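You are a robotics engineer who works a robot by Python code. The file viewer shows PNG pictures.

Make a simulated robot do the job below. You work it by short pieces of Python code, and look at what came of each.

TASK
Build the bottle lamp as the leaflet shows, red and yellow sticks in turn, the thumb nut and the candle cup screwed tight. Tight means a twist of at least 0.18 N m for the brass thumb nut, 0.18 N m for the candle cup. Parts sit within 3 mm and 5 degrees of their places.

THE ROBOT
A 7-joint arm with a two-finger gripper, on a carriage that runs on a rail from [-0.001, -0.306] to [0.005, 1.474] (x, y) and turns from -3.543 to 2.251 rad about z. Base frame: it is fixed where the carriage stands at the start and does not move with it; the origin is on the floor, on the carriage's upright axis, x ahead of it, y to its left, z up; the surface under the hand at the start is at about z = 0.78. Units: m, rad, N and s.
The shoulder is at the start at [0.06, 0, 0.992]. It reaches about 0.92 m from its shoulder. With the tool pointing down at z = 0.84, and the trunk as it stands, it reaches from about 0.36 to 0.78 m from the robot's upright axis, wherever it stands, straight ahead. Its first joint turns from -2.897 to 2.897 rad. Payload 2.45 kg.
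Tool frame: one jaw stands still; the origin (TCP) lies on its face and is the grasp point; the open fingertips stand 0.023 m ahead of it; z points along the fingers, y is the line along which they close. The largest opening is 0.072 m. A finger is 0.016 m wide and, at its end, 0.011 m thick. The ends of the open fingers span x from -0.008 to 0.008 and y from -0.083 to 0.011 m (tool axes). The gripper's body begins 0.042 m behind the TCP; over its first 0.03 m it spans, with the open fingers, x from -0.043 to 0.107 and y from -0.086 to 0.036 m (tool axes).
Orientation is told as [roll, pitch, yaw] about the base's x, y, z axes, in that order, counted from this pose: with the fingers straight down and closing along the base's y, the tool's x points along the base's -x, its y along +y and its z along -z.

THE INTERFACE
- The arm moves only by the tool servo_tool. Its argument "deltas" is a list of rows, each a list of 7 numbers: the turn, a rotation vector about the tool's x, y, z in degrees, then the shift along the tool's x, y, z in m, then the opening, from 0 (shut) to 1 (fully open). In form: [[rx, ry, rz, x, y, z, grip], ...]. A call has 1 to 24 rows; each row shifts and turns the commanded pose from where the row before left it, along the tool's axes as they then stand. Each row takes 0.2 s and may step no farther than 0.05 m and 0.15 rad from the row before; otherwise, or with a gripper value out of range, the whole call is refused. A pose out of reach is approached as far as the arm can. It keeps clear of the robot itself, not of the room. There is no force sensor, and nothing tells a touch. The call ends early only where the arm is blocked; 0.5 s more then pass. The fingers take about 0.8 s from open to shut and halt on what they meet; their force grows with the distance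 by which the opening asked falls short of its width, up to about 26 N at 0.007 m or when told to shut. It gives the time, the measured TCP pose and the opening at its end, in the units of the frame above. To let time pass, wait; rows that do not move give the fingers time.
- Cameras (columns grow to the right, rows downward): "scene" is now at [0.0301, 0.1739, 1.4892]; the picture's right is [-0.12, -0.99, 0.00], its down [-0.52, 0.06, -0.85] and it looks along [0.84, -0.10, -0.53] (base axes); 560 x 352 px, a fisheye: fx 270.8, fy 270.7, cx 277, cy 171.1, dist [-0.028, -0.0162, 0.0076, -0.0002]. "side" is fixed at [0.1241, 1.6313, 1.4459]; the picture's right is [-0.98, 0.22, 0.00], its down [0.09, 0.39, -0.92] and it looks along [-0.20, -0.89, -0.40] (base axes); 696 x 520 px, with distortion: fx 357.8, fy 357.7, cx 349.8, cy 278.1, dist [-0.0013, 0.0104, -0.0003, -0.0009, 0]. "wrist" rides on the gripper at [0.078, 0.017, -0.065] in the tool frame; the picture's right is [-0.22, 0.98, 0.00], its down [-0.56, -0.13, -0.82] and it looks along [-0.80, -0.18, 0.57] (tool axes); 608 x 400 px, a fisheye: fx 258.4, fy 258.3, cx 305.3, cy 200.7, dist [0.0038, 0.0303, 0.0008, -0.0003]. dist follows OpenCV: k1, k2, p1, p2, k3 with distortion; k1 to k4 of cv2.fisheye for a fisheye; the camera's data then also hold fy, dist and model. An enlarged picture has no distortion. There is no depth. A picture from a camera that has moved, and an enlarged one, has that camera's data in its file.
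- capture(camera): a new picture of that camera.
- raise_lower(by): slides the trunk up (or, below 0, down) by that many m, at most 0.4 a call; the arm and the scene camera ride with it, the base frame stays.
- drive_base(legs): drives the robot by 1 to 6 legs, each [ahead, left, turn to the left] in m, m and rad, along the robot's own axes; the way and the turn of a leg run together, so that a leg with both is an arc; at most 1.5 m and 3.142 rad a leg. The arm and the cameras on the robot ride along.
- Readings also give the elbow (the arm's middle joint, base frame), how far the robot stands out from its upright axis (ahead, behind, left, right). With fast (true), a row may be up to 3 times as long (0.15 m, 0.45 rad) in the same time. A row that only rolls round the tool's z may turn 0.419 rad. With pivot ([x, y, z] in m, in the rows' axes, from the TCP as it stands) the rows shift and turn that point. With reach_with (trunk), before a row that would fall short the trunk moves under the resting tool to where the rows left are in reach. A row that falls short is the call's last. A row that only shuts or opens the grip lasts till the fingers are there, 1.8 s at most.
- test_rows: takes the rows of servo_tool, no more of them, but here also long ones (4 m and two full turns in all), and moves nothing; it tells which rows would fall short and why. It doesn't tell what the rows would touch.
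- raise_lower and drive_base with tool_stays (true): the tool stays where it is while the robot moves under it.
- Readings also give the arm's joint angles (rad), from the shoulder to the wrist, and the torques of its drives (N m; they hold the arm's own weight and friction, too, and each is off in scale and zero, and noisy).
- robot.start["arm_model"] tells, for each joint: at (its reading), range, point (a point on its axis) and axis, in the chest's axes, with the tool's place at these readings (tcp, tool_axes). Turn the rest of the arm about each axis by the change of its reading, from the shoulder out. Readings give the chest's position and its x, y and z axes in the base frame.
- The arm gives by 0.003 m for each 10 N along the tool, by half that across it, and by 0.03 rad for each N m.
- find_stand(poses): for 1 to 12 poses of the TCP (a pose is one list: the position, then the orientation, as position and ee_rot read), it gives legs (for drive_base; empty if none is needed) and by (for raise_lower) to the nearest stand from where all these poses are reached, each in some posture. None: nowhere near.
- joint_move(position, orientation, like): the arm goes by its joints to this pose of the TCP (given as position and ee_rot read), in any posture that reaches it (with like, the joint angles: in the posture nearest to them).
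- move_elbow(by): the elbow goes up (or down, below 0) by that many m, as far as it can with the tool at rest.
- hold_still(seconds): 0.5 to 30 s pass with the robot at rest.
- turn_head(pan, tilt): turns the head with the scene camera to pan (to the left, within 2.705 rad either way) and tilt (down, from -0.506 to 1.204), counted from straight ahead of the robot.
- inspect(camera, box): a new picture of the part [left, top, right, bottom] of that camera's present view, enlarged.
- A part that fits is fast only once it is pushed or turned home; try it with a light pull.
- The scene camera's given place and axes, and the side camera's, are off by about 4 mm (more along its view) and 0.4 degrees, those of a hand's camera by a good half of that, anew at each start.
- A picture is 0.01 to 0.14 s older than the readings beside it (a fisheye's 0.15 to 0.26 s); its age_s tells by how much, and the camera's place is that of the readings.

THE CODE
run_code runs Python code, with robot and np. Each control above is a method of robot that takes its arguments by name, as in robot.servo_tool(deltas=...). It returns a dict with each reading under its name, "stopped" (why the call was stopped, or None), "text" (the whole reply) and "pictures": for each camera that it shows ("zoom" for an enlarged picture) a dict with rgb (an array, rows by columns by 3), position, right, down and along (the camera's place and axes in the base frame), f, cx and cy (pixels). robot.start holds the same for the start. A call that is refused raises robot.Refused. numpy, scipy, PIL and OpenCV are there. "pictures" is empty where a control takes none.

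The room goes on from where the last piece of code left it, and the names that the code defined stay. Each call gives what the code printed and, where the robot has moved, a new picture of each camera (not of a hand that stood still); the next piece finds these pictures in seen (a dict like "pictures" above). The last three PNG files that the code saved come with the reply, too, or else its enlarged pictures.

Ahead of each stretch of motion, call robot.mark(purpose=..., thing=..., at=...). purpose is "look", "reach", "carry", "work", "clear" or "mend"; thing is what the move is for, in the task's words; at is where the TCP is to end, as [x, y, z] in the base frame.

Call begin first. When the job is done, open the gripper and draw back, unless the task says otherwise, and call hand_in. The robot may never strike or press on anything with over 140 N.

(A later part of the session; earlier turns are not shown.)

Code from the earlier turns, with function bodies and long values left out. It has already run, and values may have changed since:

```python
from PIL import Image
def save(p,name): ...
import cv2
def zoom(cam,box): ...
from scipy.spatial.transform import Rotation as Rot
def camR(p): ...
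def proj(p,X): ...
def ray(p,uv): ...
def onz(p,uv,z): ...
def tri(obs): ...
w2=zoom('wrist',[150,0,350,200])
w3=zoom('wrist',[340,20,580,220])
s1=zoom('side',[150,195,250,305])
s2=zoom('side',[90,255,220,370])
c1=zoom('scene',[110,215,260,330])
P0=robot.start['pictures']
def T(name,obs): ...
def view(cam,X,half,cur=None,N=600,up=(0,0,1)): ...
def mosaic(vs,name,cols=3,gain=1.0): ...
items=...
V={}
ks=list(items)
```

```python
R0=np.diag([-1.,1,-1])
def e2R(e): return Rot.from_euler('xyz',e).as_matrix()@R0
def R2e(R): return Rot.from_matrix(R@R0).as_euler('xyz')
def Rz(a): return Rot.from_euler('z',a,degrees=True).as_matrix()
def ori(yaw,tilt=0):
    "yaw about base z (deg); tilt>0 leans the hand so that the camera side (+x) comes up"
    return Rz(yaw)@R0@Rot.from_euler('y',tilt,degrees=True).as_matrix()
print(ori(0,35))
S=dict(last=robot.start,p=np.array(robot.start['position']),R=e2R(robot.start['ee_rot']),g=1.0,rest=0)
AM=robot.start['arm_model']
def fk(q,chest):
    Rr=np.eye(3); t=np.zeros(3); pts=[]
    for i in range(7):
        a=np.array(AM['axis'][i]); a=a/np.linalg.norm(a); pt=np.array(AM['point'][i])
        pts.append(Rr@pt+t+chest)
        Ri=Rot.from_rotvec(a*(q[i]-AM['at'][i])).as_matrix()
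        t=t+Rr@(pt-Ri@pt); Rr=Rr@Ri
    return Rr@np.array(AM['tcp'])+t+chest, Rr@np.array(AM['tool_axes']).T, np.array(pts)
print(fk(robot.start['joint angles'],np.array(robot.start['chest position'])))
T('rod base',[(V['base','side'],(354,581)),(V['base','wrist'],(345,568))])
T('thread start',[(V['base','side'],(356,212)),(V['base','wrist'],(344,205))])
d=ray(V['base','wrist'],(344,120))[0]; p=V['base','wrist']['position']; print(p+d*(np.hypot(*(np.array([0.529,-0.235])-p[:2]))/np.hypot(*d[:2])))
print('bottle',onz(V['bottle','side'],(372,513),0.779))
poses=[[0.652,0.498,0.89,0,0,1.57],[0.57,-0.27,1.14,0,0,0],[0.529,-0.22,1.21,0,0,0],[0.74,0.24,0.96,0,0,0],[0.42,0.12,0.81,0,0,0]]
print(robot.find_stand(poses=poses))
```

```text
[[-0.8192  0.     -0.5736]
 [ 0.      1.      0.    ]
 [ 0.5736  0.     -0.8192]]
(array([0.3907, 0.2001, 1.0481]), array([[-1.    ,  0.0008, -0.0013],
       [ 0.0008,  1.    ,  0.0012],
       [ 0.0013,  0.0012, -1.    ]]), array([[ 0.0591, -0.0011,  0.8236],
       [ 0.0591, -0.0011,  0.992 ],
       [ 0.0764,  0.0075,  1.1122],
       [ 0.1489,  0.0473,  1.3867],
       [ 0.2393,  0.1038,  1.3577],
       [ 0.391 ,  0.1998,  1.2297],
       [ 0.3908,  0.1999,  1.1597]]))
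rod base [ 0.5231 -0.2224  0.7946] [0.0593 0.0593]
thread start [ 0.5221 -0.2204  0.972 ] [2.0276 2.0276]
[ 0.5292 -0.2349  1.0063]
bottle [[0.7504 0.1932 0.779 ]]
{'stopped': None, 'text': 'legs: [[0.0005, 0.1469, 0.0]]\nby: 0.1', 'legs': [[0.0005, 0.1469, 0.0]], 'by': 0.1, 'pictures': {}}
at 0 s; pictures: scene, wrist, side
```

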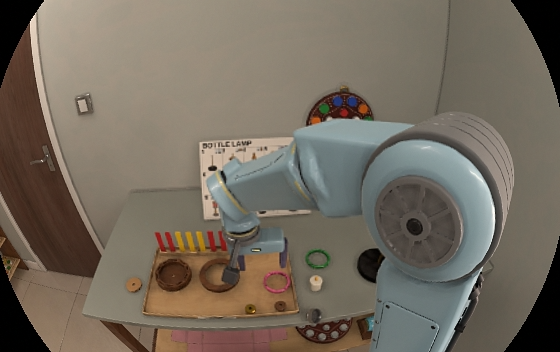

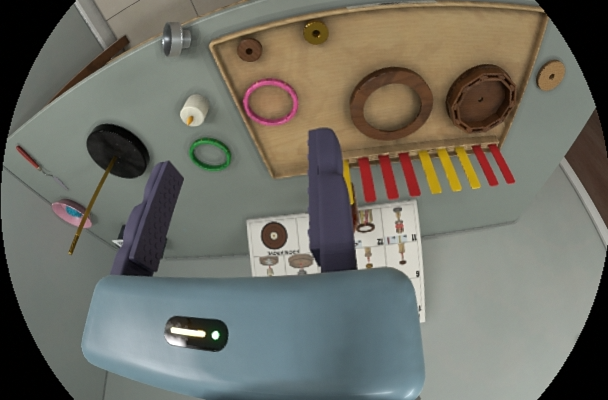

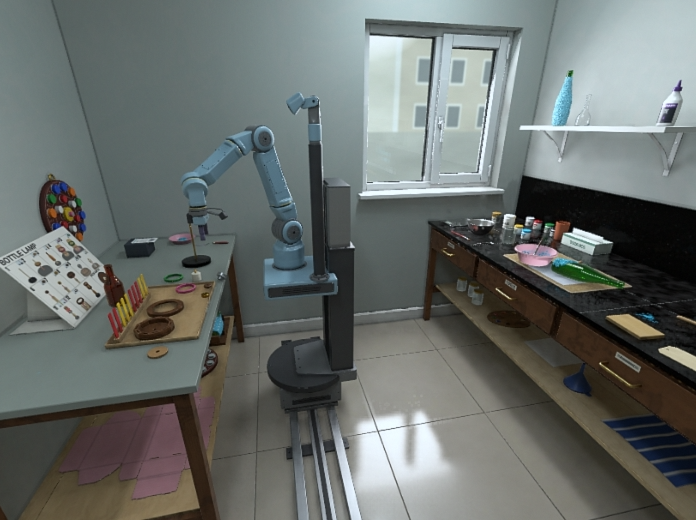

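```python
import copy
CUR={}
def cur(cam):
    if CUR.get((cam,'rest'))!=S['rest']:
        CUR[cam]=robot.capture(camera=cam)['pictures'][cam]; CUR[cam,'rest']=S['rest']
    return CUR[cam]
REST={}
def reg(r):
    S['last']=r; S['rest']+=1
    REST[S['rest']]=dict(p=np.array(r['position']),R=e2R(r['ee_rot']),q=np.array(r['joint angles']),tq=np.array(r['joint torques']),chest=np.array(r['chest position']),w=r['gripper_width'],t=r['time'])
REST[0]=dict(p=np.array(robot.start['position']),R=e2R(robot.start['ee_rot']),q=np.array(robot.start['joint angles']),tq=np.array(robot.start['joint torques']),chest=np.array(robot.start['chest position']),w=0.072,t=0)
def look(cam,X,half,N=500,up=None):
    p=cur(cam)
    if up is None:
        a=np.array(X,float)-p['position']; a/=np.linalg.norm(a)
        up=(0,0,1) if abs(a[2])<0.9 or cam!='wrist' else tuple(p['down'])
    v=view(cam,X,half,cur=p,N=N,up=up)
    v['cam']=cam; v['Rc']=camR(p); v['rest']=S['rest']
    return v
for k,v in V.items():
    v['cam']=k[1]; v['Rc']=camR(P0[k[1]]); v['rest']=0
F={'cork':([0.508,0.592,0.785],0.04),'nut':([0.42,0.206,0.793],0.025),'cap':([0.422,0.1226,0.795],0.025),'cup':([0.372,0.035,0.80],0.04),'candle':([0.487,0.006,0.81],0.035),'dish':([0.551,0.452,0.795],0.07),'ring':([0.55,0.298,0.795],0.075),'pink':([0.51,0.124,0.79],0.05),'green':([0.59,-0.03,0.785],0.05),'rodtop':([0.523,-0.222,0.99],0.04),'base':([0.523,-0.222,0.795],0.08),'st12':([0.652,0.48,0.885],0.04),'st34':([0.652,0.408,0.885],0.04),'st56':([0.652,0.336,0.885],0.04),'st78':([0.652,0.264,0.885],0.04),'st9a':([0.652,0.192,0.885],0.04),'mouth':([0.75,0.193,0.95],0.04)}
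LV={}
def snap(names,cams,N=500):
    out=[]
    for n in names:
        for c in cams:
            try:
                v=look(c,*F[n],N=N); LV[n,c,S['rest']]=v; out.append(v)
            except Exception as e:
                print(n,c,'fail',str(e)[:80]); out.append(np.zeros((N,N,3),np.uint8))
    return out
snap(list(F),['wrist','side','scene'])
robot.mark(purpose='reach',thing='cork disc',at=[0.48,0.59,0.80])
r=robot.drive_base(legs=[[0,0.147,0]]); reg(r); print(r['text'])
r=robot.raise_lower(by=0.1); reg(r); print(r['text'])
S['p']=REST[S['rest']]['p'].copy(); S['R']=REST[S['rest']]['R'].copy()
```

```text
time: 1.6
position: [0.392, 0.3477, 1.0485]
ee_rot: [-0.001, 0.0, 0.0]
gripper_width: 0.0721
joint angles: [-0.459, 0.159, 0.096, 2.032, -0.319, 1.115, 0.262]
joint torques: [0.21, -12.99, -0.88, -7.12, -0.08, 0.01, 0.07]
elbow: [0.1491, 0.1958, 1.3879]
trunk travel left (down, up): [-0.475, 0.115]
robot x, y, heading: [0.0001, 0.1476, -0.004]
stands out: [0.448, 0.228, 1.536, 0.664]
chest position: [-0.0012, 0.1477, 0.9919]
chest axes: [[1.0, -0.001, 0.0003], [0.001, 1.0, 0.0], [-0.0003, 0.0, 1.0]]
head pan, tilt: [-0.119, 0.555]
time: 3.4
position: [0.3914, 0.3487, 1.1482]
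ee_rot: [-0.001, 0.0, 0.0]
gripper_width: 0.0721
joint angles: [-0.452, 0.161, 0.105, 2.033, -0.321, 1.112, 0.265]
joint torques: [0.62, -12.16, -0.9, -7.16, -0.2, 0.19, -0.02]
elbow: [0.152, 0.1957, 1.4876]
trunk travel left (down, up): [-0.575, 0.015]
robot x, y, heading: [0.0004, 0.1484, -0.005]
stands out: [0.448, 0.228, 1.536, 0.665]
chest position: [-0.0012, 0.1479, 1.0919]
chest axes: [[1.0, -0.001, 0.0001], [0.001, 1.0, 0.0], [-0.0001, 0.0, 1.0]]
head pan, tilt: [-0.119, 0.555]
at 3 s; pictures: scene, wrist, side, 105_zoom.png, 106_zoom.png, 107_zoom.png
```

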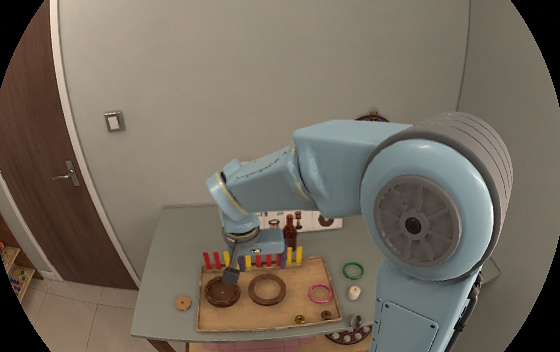

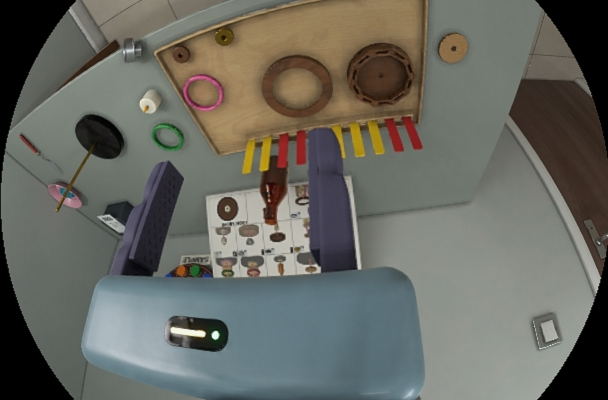

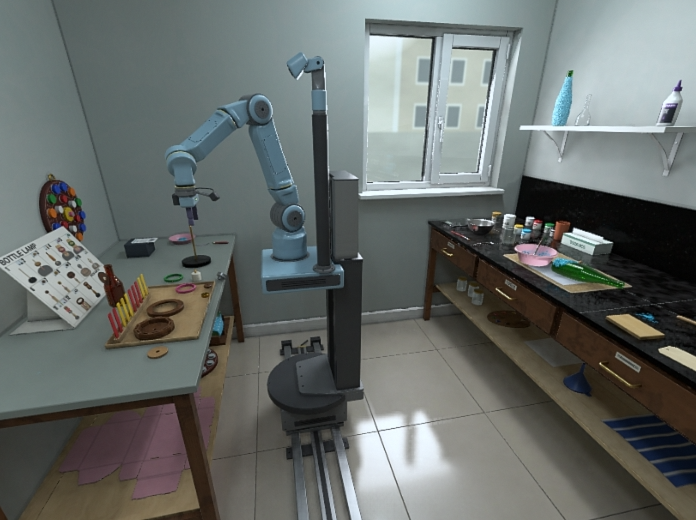

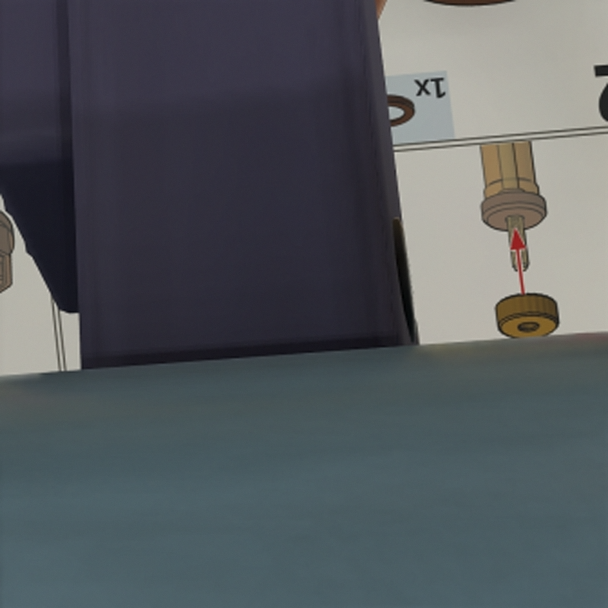

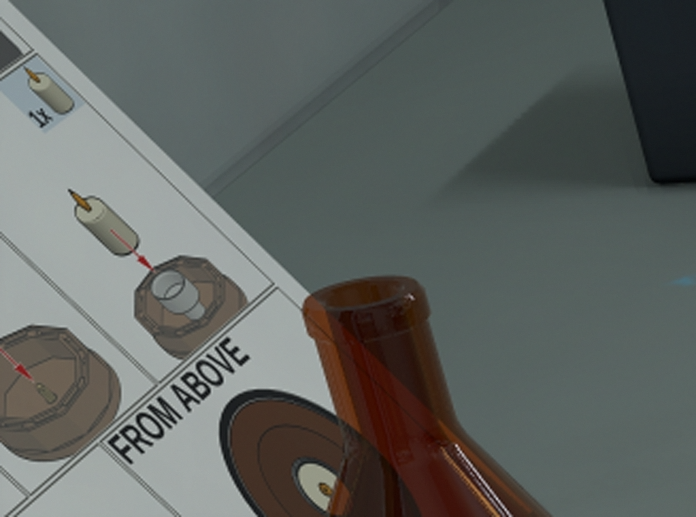

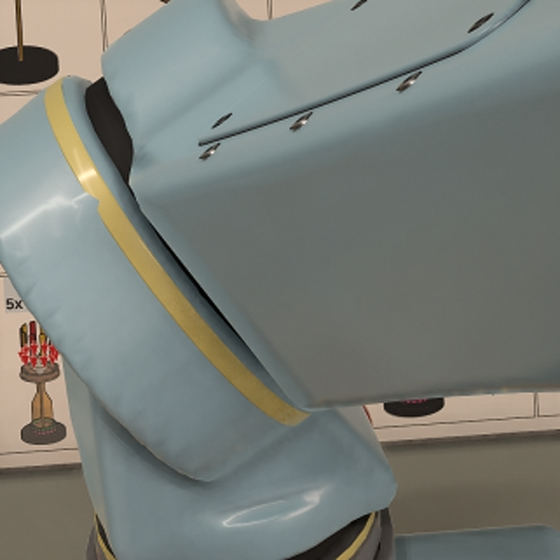

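```python
def relcam(p,rest):
    st=REST[rest]; return st['R'].T@(p['position']-st['p']), camR(p)@st['R']
print(relcam(P0['wrist'],0)); print(relcam(cur('wrist'),S['rest']))
print(S['last']['position'],S['last']['ee_rot'])
for k in REST: 
    f=fk(REST[k]['q'],REST[k]['chest']); print(k,REST[k]['p'],f[0],R2e(f[1]))
snap(list(F),['wrist','scene'])
k=S['rest']
mosaic([LV[n,'wrist',k] for n in ['cork','nut','cap','cup','candle','dish','rodtop','base','mouth']],'a.png',gain=1.3)
mosaic([LV[n,'wrist',0] for n in ['cork','nut','cap','cup','candle','dish','rodtop','base','st12']],'b.png',gain=1.3)
v=look('side',[0.523,-0.222,0.90],0.14,N=700); LV['rod','side',k]=v
v2=look('scene',[0.75,0.193,0.87],0.11,N=700); LV['bottle','scene',k]=v2
mosaic([v,v2],'c.png',cols=2,gain=1.4)
```

```text
(array([ 0.0758,  0.0173, -0.0649]), array([[-0.2173,  0.9761, -0.0013],
       [-0.5597, -0.1257, -0.8191],
       [-0.7996, -0.1773,  0.5737]]))
(array([ 0.0774,  0.0182, -0.064 ]), array([[-0.2166,  0.9763,  0.    ],
       [-0.5597, -0.1242, -0.8194],
       [-0.7998, -0.1775,  0.5734]]))
[0.3914, 0.3487, 1.1482] [-0.001, 0.0, 0.0]
0 [0.3909 0.2013 1.0479] [0.3907 0.2001 1.0481] [ 0.0012  0.0013 -0.0008]
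1 [0.392  0.3477 1.0485] [0.3904 0.3489 1.048 ] [ 0.0012  0.0013 -0.0008]
2 [0.3914 0.3487 1.1482] [0.3905 0.3494 1.147 ] [0.0003 0.0012 0.0007]
at 3 s; pictures: a.png, b.png, c.png
```

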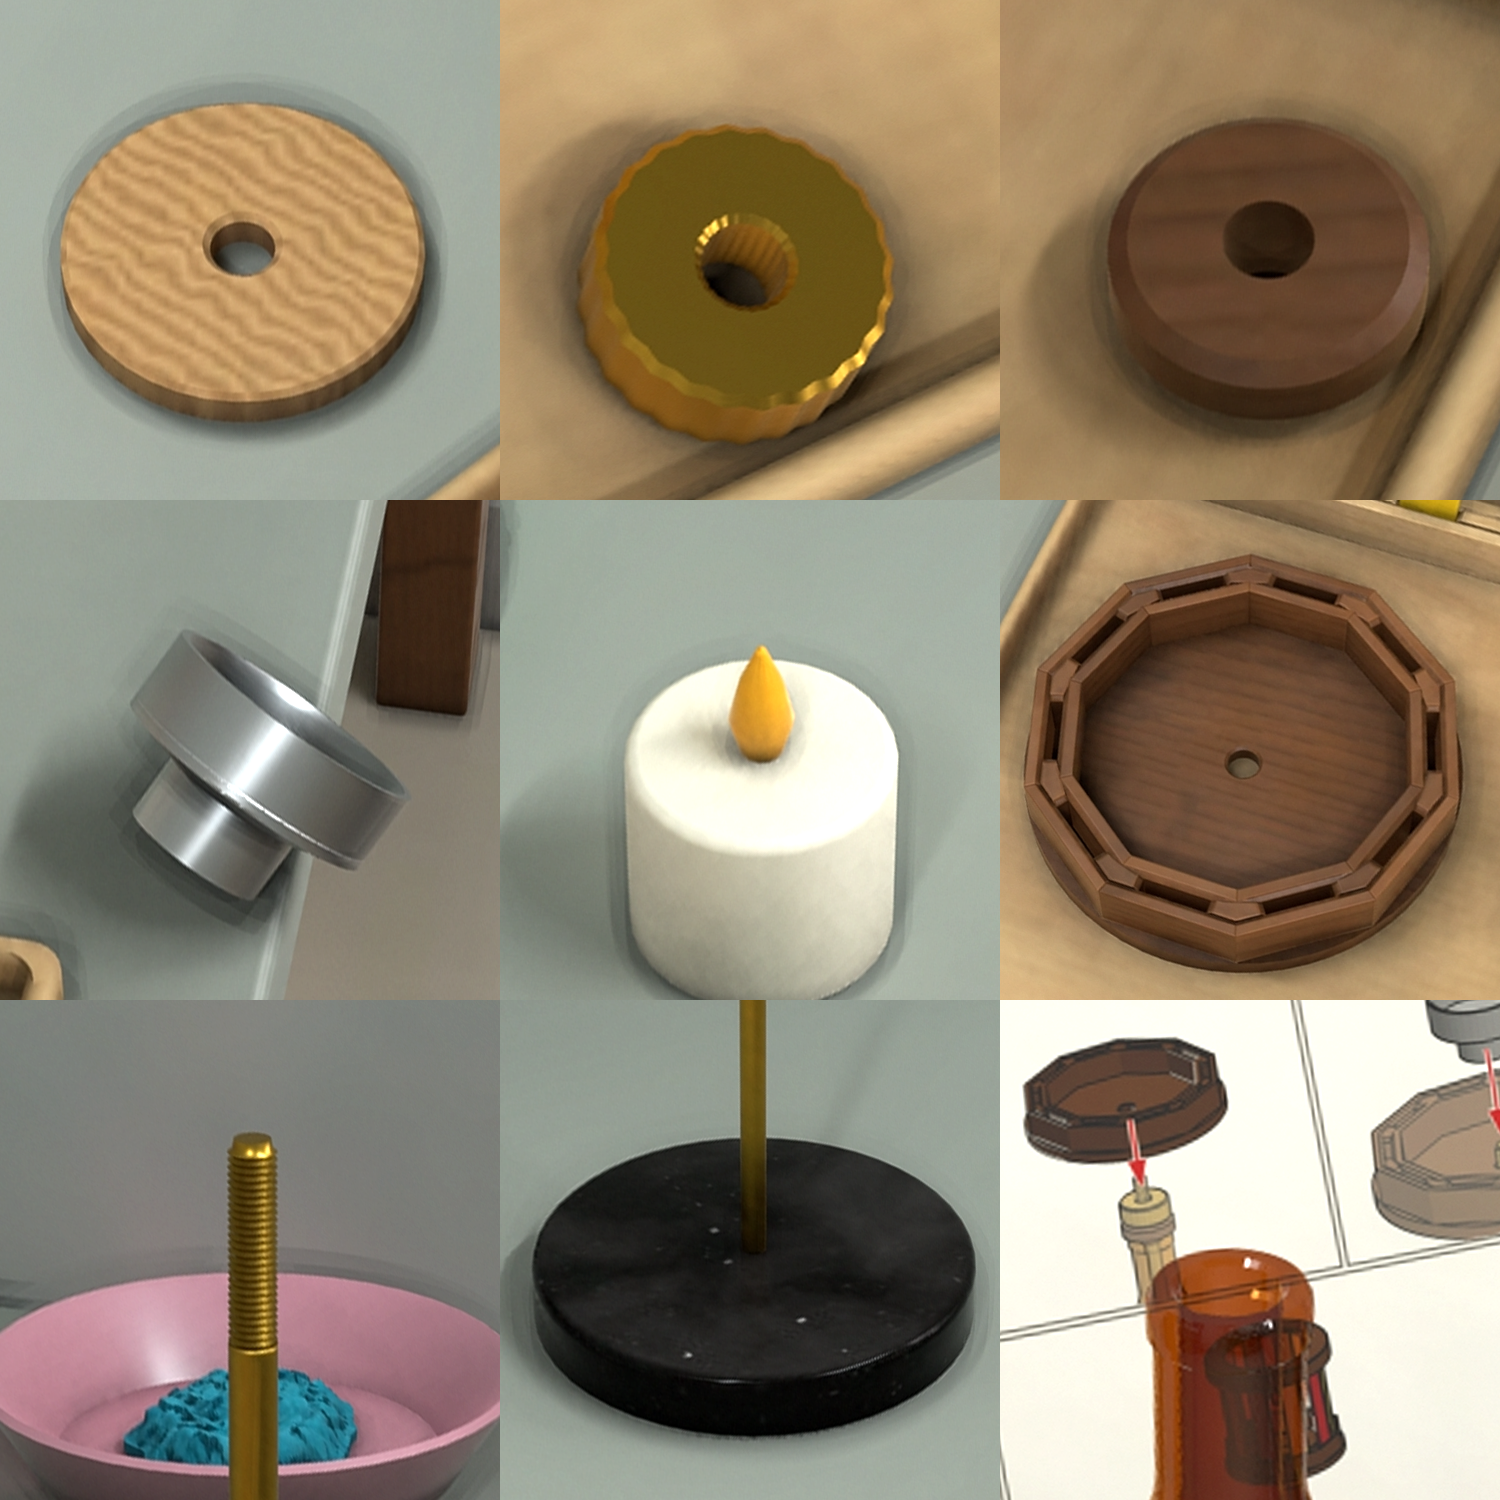

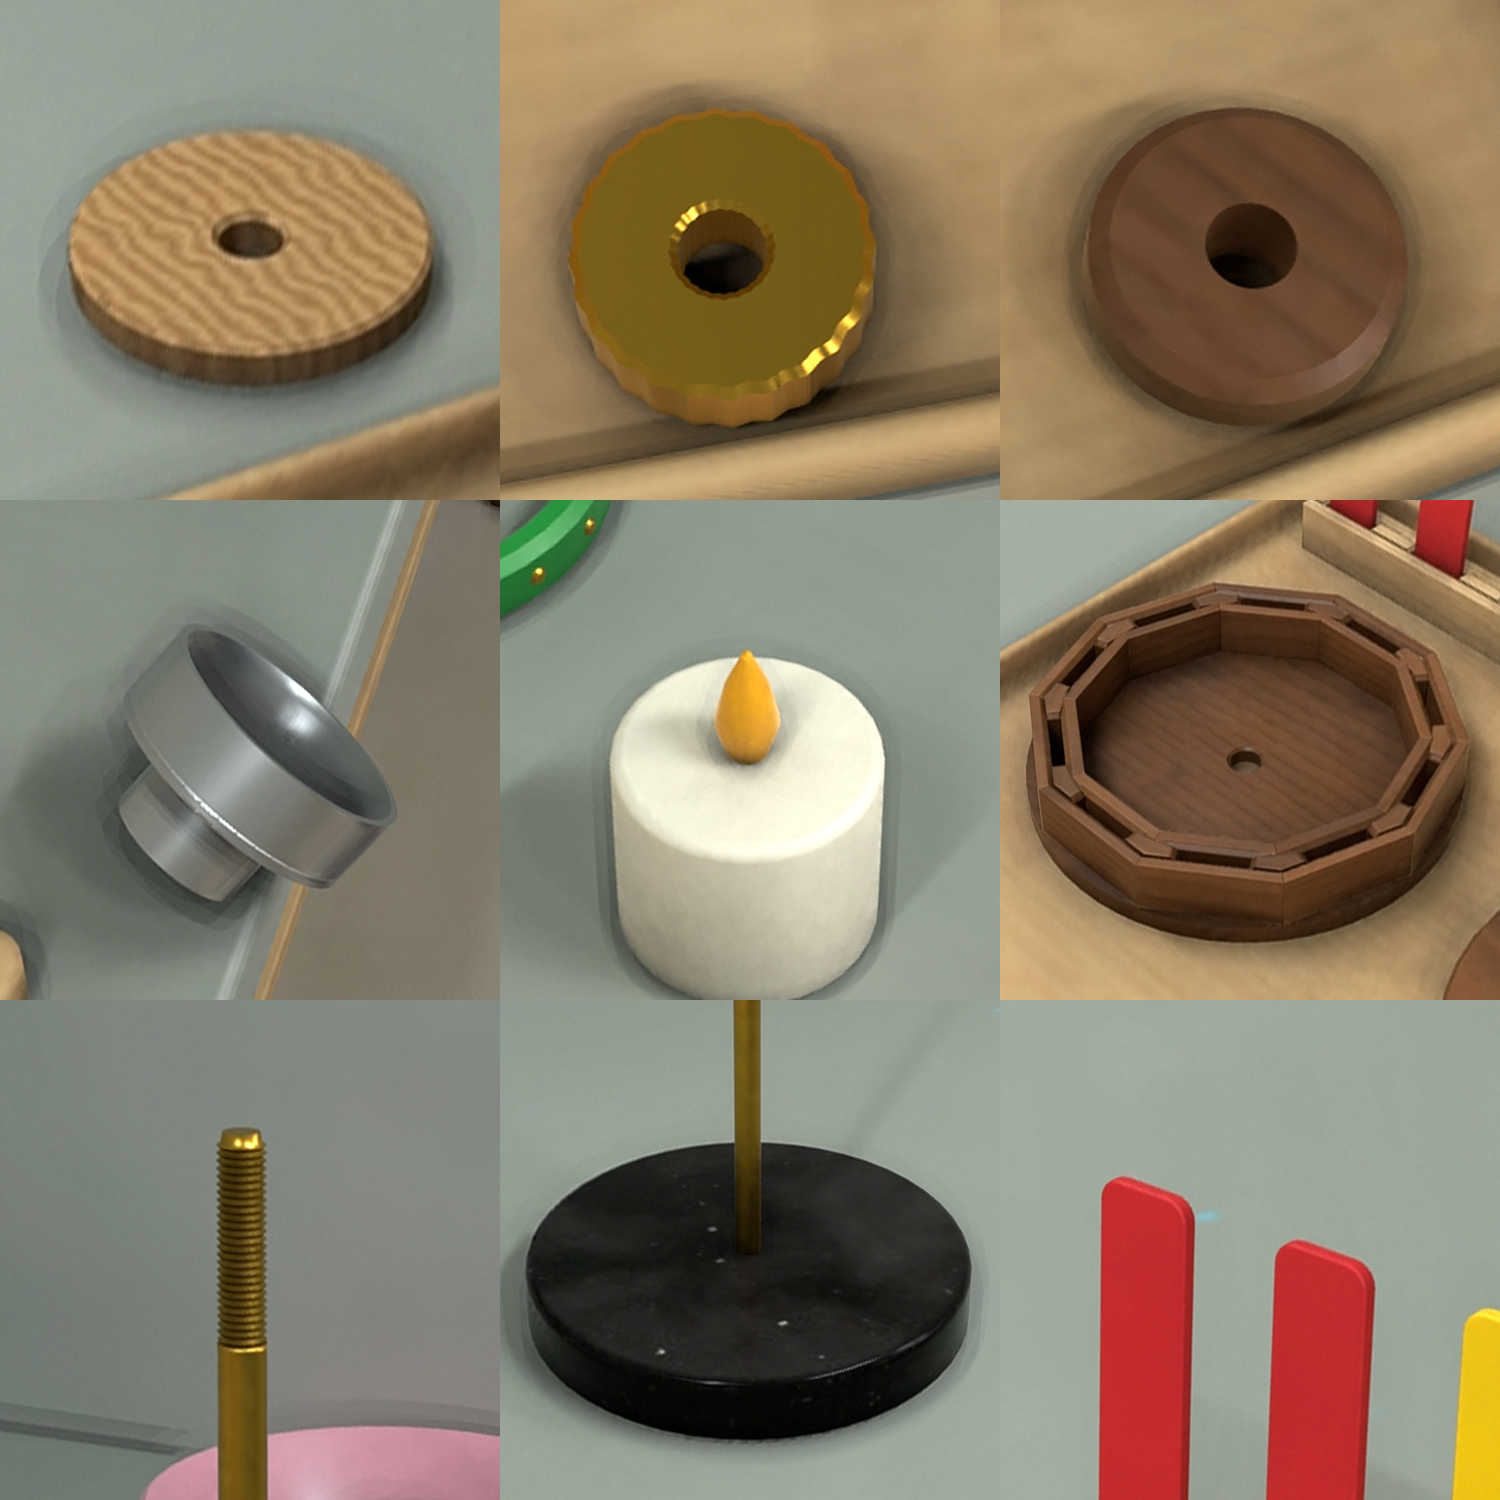

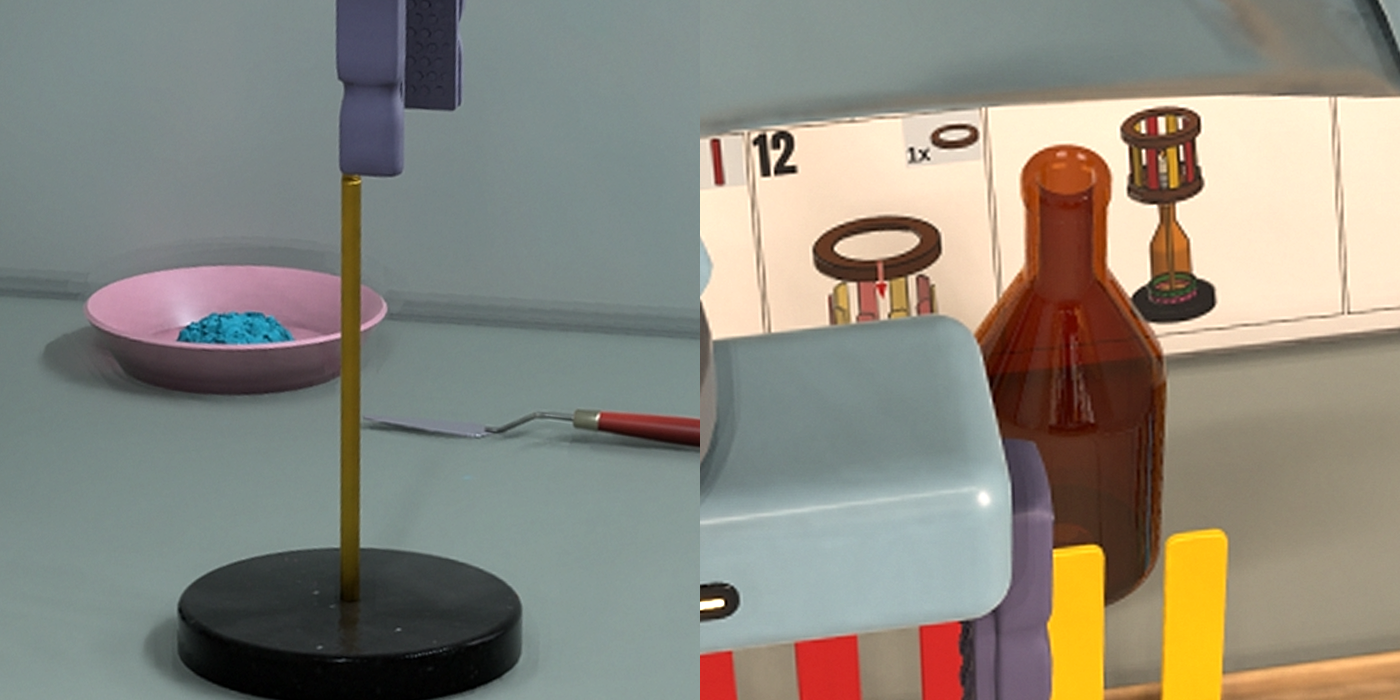

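```python
from scipy.spatial.transform import Slerp
def plan(wps,v=0.04,w=0.13,sm=2.0,piv=None):
    """wps: list of (p,R,g); returns the poses row by row, corners rounded"""
    piv=np.zeros(3) if piv is None else np.array(piv,float)
    P=[S['p']+S['R']@piv]; Rs=[S['R']]; G=[S['g']]; Ts=[0.]
    for wp in wps:
        p,R,g=wp[:3]; vv=wp[3] if len(wp)>3 else v
        p=np.array(p,float)+R@piv
        rv=Rot.from_matrix(Rs[-1].T@R).as_rotvec(); a=np.linalg.norm(rv)
        ww=w
        Ts.append(Ts[-1]+max(np.linalg.norm(p-P[-1])/vv,a/ww,1e-3)); P.append(p); Rs.append(R); G.append(G[-1] if g is None else g)
    P=np.array(P); Ts=np.array(Ts); sl=Slerp(Ts,Rot.from_matrix(Rs))
    n=max(1,int(np.ceil(Ts[-1]+sm-1e-6))); out=[]
    for i in range(1,n+1):
        t=i*(Ts[-1]+sm)/n; tt=np.clip(t-np.linspace(0,sm,15),0,Ts[-1])
        p=np.array([np.interp(tt,Ts,P[:,k]).mean() for k in range(3)]); R=sl(tt).mean().as_matrix()
        out.append((p-R@piv,R,float(np.interp(tt,Ts,G).mean())))
    return out
def torows(poses):
    p,R=S['p'],S['R']; rows=[]
    for p2,R2,g in poses:
        rows.append([float(x) for x in np.r_[np.degrees(Rot.from_matrix(R.T@R2).as_rotvec()),R.T@(p2-p),np.clip(g,0,1)]]); p,R=p2,R2
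    return rows
def status(full=False):
    r=S['last']; st=REST[S['rest']]; f=fk(st['q'],st['chest'])
    print('rest',S['rest'],'t',r['time'],'pos',st['p'],'meas-cmd mm',np.round((st['p']-S['p'])*1000,1),'rot err deg',np.round(np.degrees(Rot.from_matrix(st['R']@S['R'].T).as_rotvec()),2),'w',r['gripper_width'],'stopped',r['stopped'])
    print('   q',r['joint angles'],'tq',r['joint torques'],'chest z',st['chest'][2])
def run(poses,quiet=False):
    n=len(poses); k=int(np.ceil(n/24)); idx=np.linspace(0,n,k+1).round().astype(int)
    for a,b in zip(idx[:-1],idx[1:]):
        ch=poses[a:b]; r=robot.servo_tool(deltas=torows(ch)); reg(r)
        S['p'],S['R'],S['g']=ch[-1][0].copy(),ch[-1][1].copy(),ch[-1][2]
        REST[S['rest']]['cp']=S['p'].copy(); REST[S['rest']]['cR']=S['R'].copy()
        if r['stopped'] or np.linalg.norm(np.array(r['position'])-S['p'])>0.01:
            print('!!',r['text']); status(); raise RuntimeError('stopped')
    if not quiet: status()
    return r
def test(wps,**k):
    po=plan(wps,**k); 
    if len(po)>24:
        idx=np.linspace(0,len(po)-1,24).round().astype(int); po2=[po[i] for i in idx]
    else: po2=po
    print(len(po),'rows:',robot.test_rows(deltas=torows(po2))['text'])
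def go(wps,quiet=False,**k): return run(plan(wps,**k),quiet)
def grip(g,n=1):
    return run([(S['p'],S['R'],g)]*n)
Z=np.array([0,0,1.])
S['p']=np.array([0.3912,0.3488,1.148]); S['R']=R0.copy()
Rk=ori(-90,35); gk=np.array([-0.006,-0.032,0.023])
pk=np.array([0.508,0.592,0.780])-Rk@gk
print(pk)
wps=[(pk+0.055*Z,Rk,1.0)]
test(wps)
```

```text
[0.54   0.5837 0.8023]
15 rows: every row is in reach
at 3 s; pictures: scene, wrist, side
```

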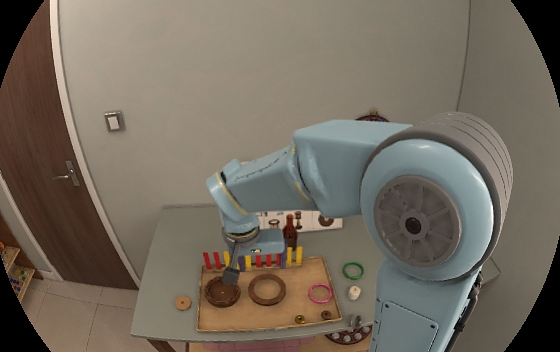

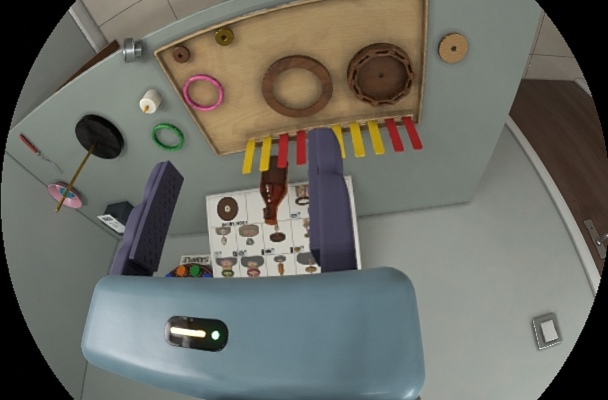

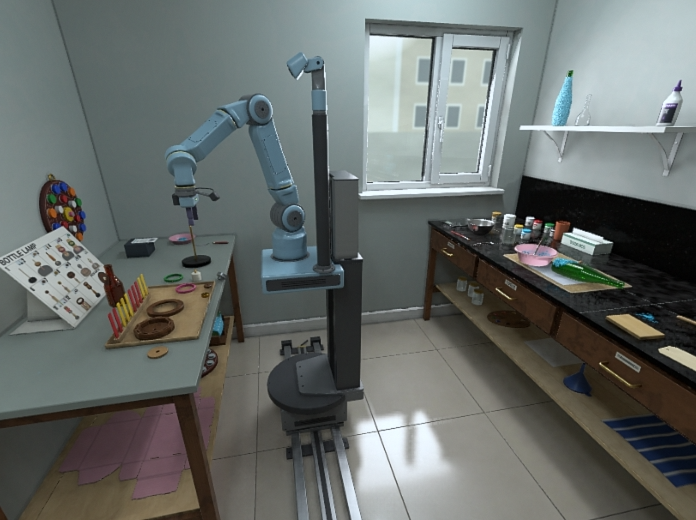

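```python
robot.mark(purpose='reach',thing='cork disc',at=list(pk))
go(wps)
k=S['rest']; print(relcam(cur('wrist'),k))
snap(list(F),['wrist','scene']); snap(['rodtop','base'],['side'])
mosaic([LV[n,'wrist',k] for n in ['cork','nut','cap','candle','dish','rodtop']],'a.png',gain=1.3)
```

```text
rest 3 t 6.9 pos [0.5422 0.5836 0.8579] meas-cmd mm [ 2.2 -0.1  0.6] rot err deg [-0.11  0.19 -0.05] w 0.0721 stopped None
   q [-0.483, 1.075, 0.201, 1.485, 0.824, 0.483, 1.152] tq [0.56, -26.24, 1.4, -5.55, 0.42, 0.38, 0.07] chest z 1.0919
(array([ 0.0785,  0.0181, -0.0648]), array([[-0.217 ,  0.9762,  0.0009],
       [-0.5586, -0.1234, -0.8202],
       [-0.8005, -0.1785,  0.572 ]]))
cap wrist fail 418 is not a number from 0 to 400
cup wrist fail 425 is not a number from 0 to 400
candle wrist fail 442 is not a number from 0 to 400
pink wrist fail 405 is not a number from 0 to 400
green wrist fail 427 is not a number from 0 to 400
rodtop wrist fail 533 is not a number from 0 to 400
base wrist fail 445 is not a number from 0 to 400
st78 wrist fail 419 is not a number from 0 to 400
st9a wrist fail 439 is not a number from 0 to 400
mouth wrist fail 466 is not a number from 0 to 400
Traceback (most recent call last):
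  File "code13", line 5, in <module>
    mosaic([LV[n,'wrist',k] for n in ['cork','nut','cap','candle','dish','rodtop']],'a.png',gain=1.3)
            ~~^^^^^^^^^^^^^
KeyError: ('cap', 'wrist', 3)
at 7 s; pictures: scene, wrist, side, 178_zoom.png, 180_zoom.png, 181_zoom.png
```

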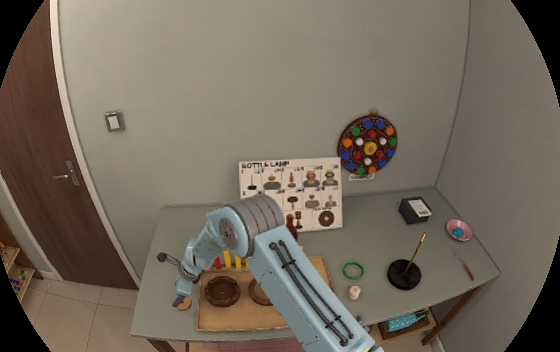

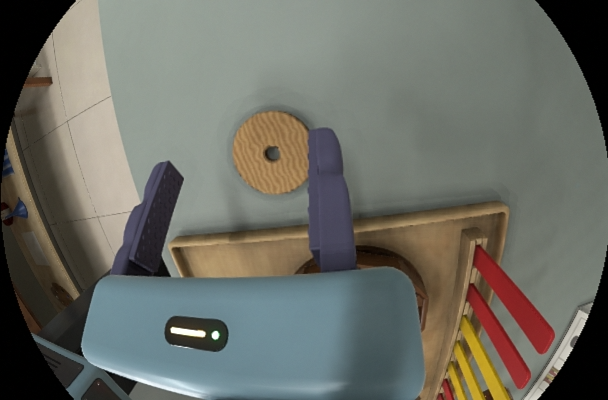

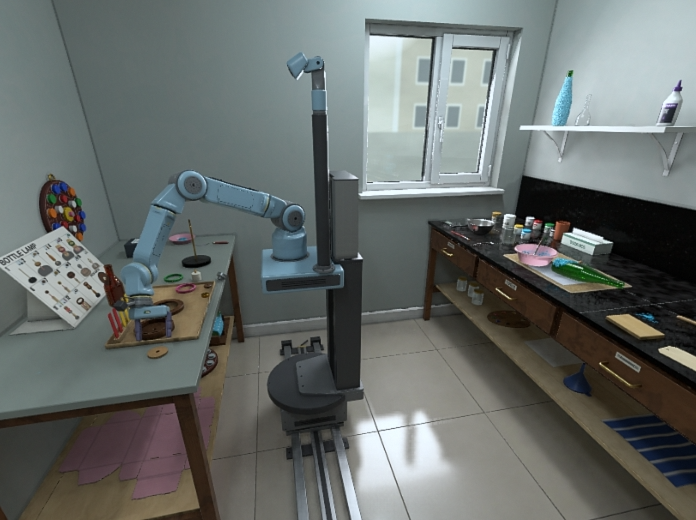

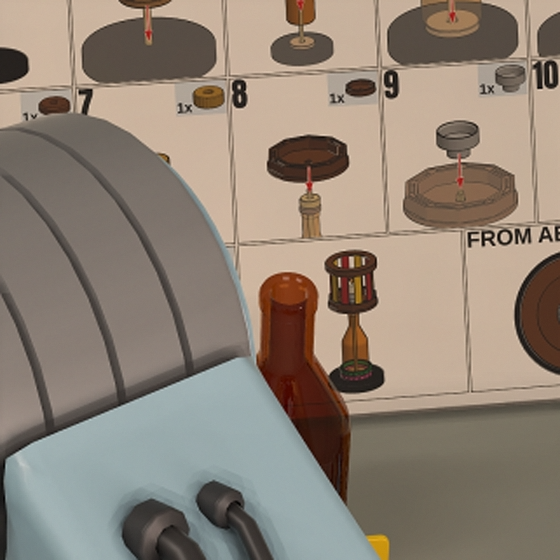

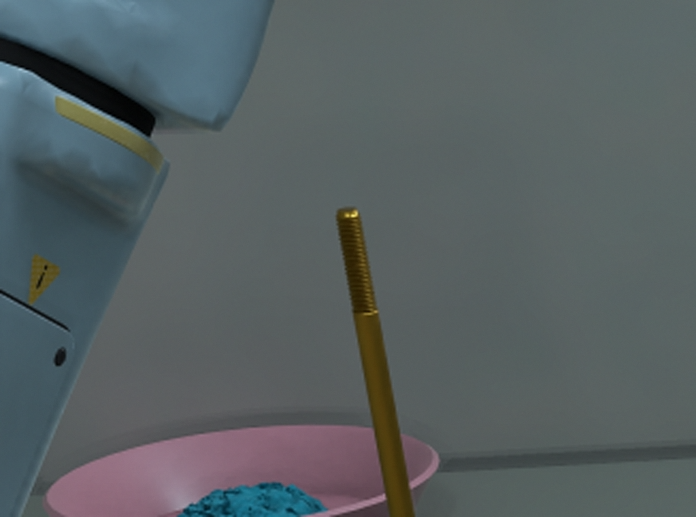

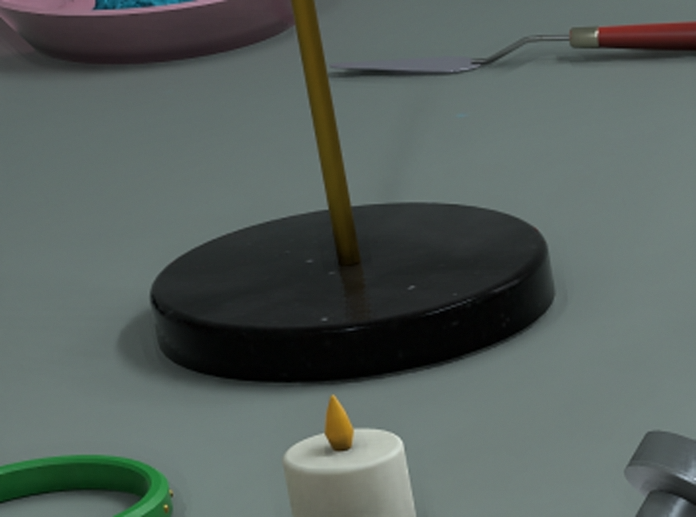

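```python
k=S['rest']
def toolpt(x,rest=None):
    st=REST[S['rest'] if rest is None else rest]; return st['p']+st['R']@np.array(x,float)
LV['fix','wrist',k]=look('wrist',toolpt([0,0.003,0.015]),0.02,up=tuple(-cur('wrist')['down']))
LV['mov','wrist',k]=look('wrist',toolpt([0,-0.074,0.015]),0.02,up=tuple(-cur('wrist')['down']))
mosaic([LV['cork','wrist',k],LV['fix','wrist',k],LV['mov','wrist',k],LV['rodtop','scene',k],LV['base','scene',k],LV['rodtop','side',k],LV['base','side',k],LV['st12','wrist',k],LV['candle','scene',k]],'a.png',gain=1.4)
```

```text
at 7 s; pictures: a.png
```

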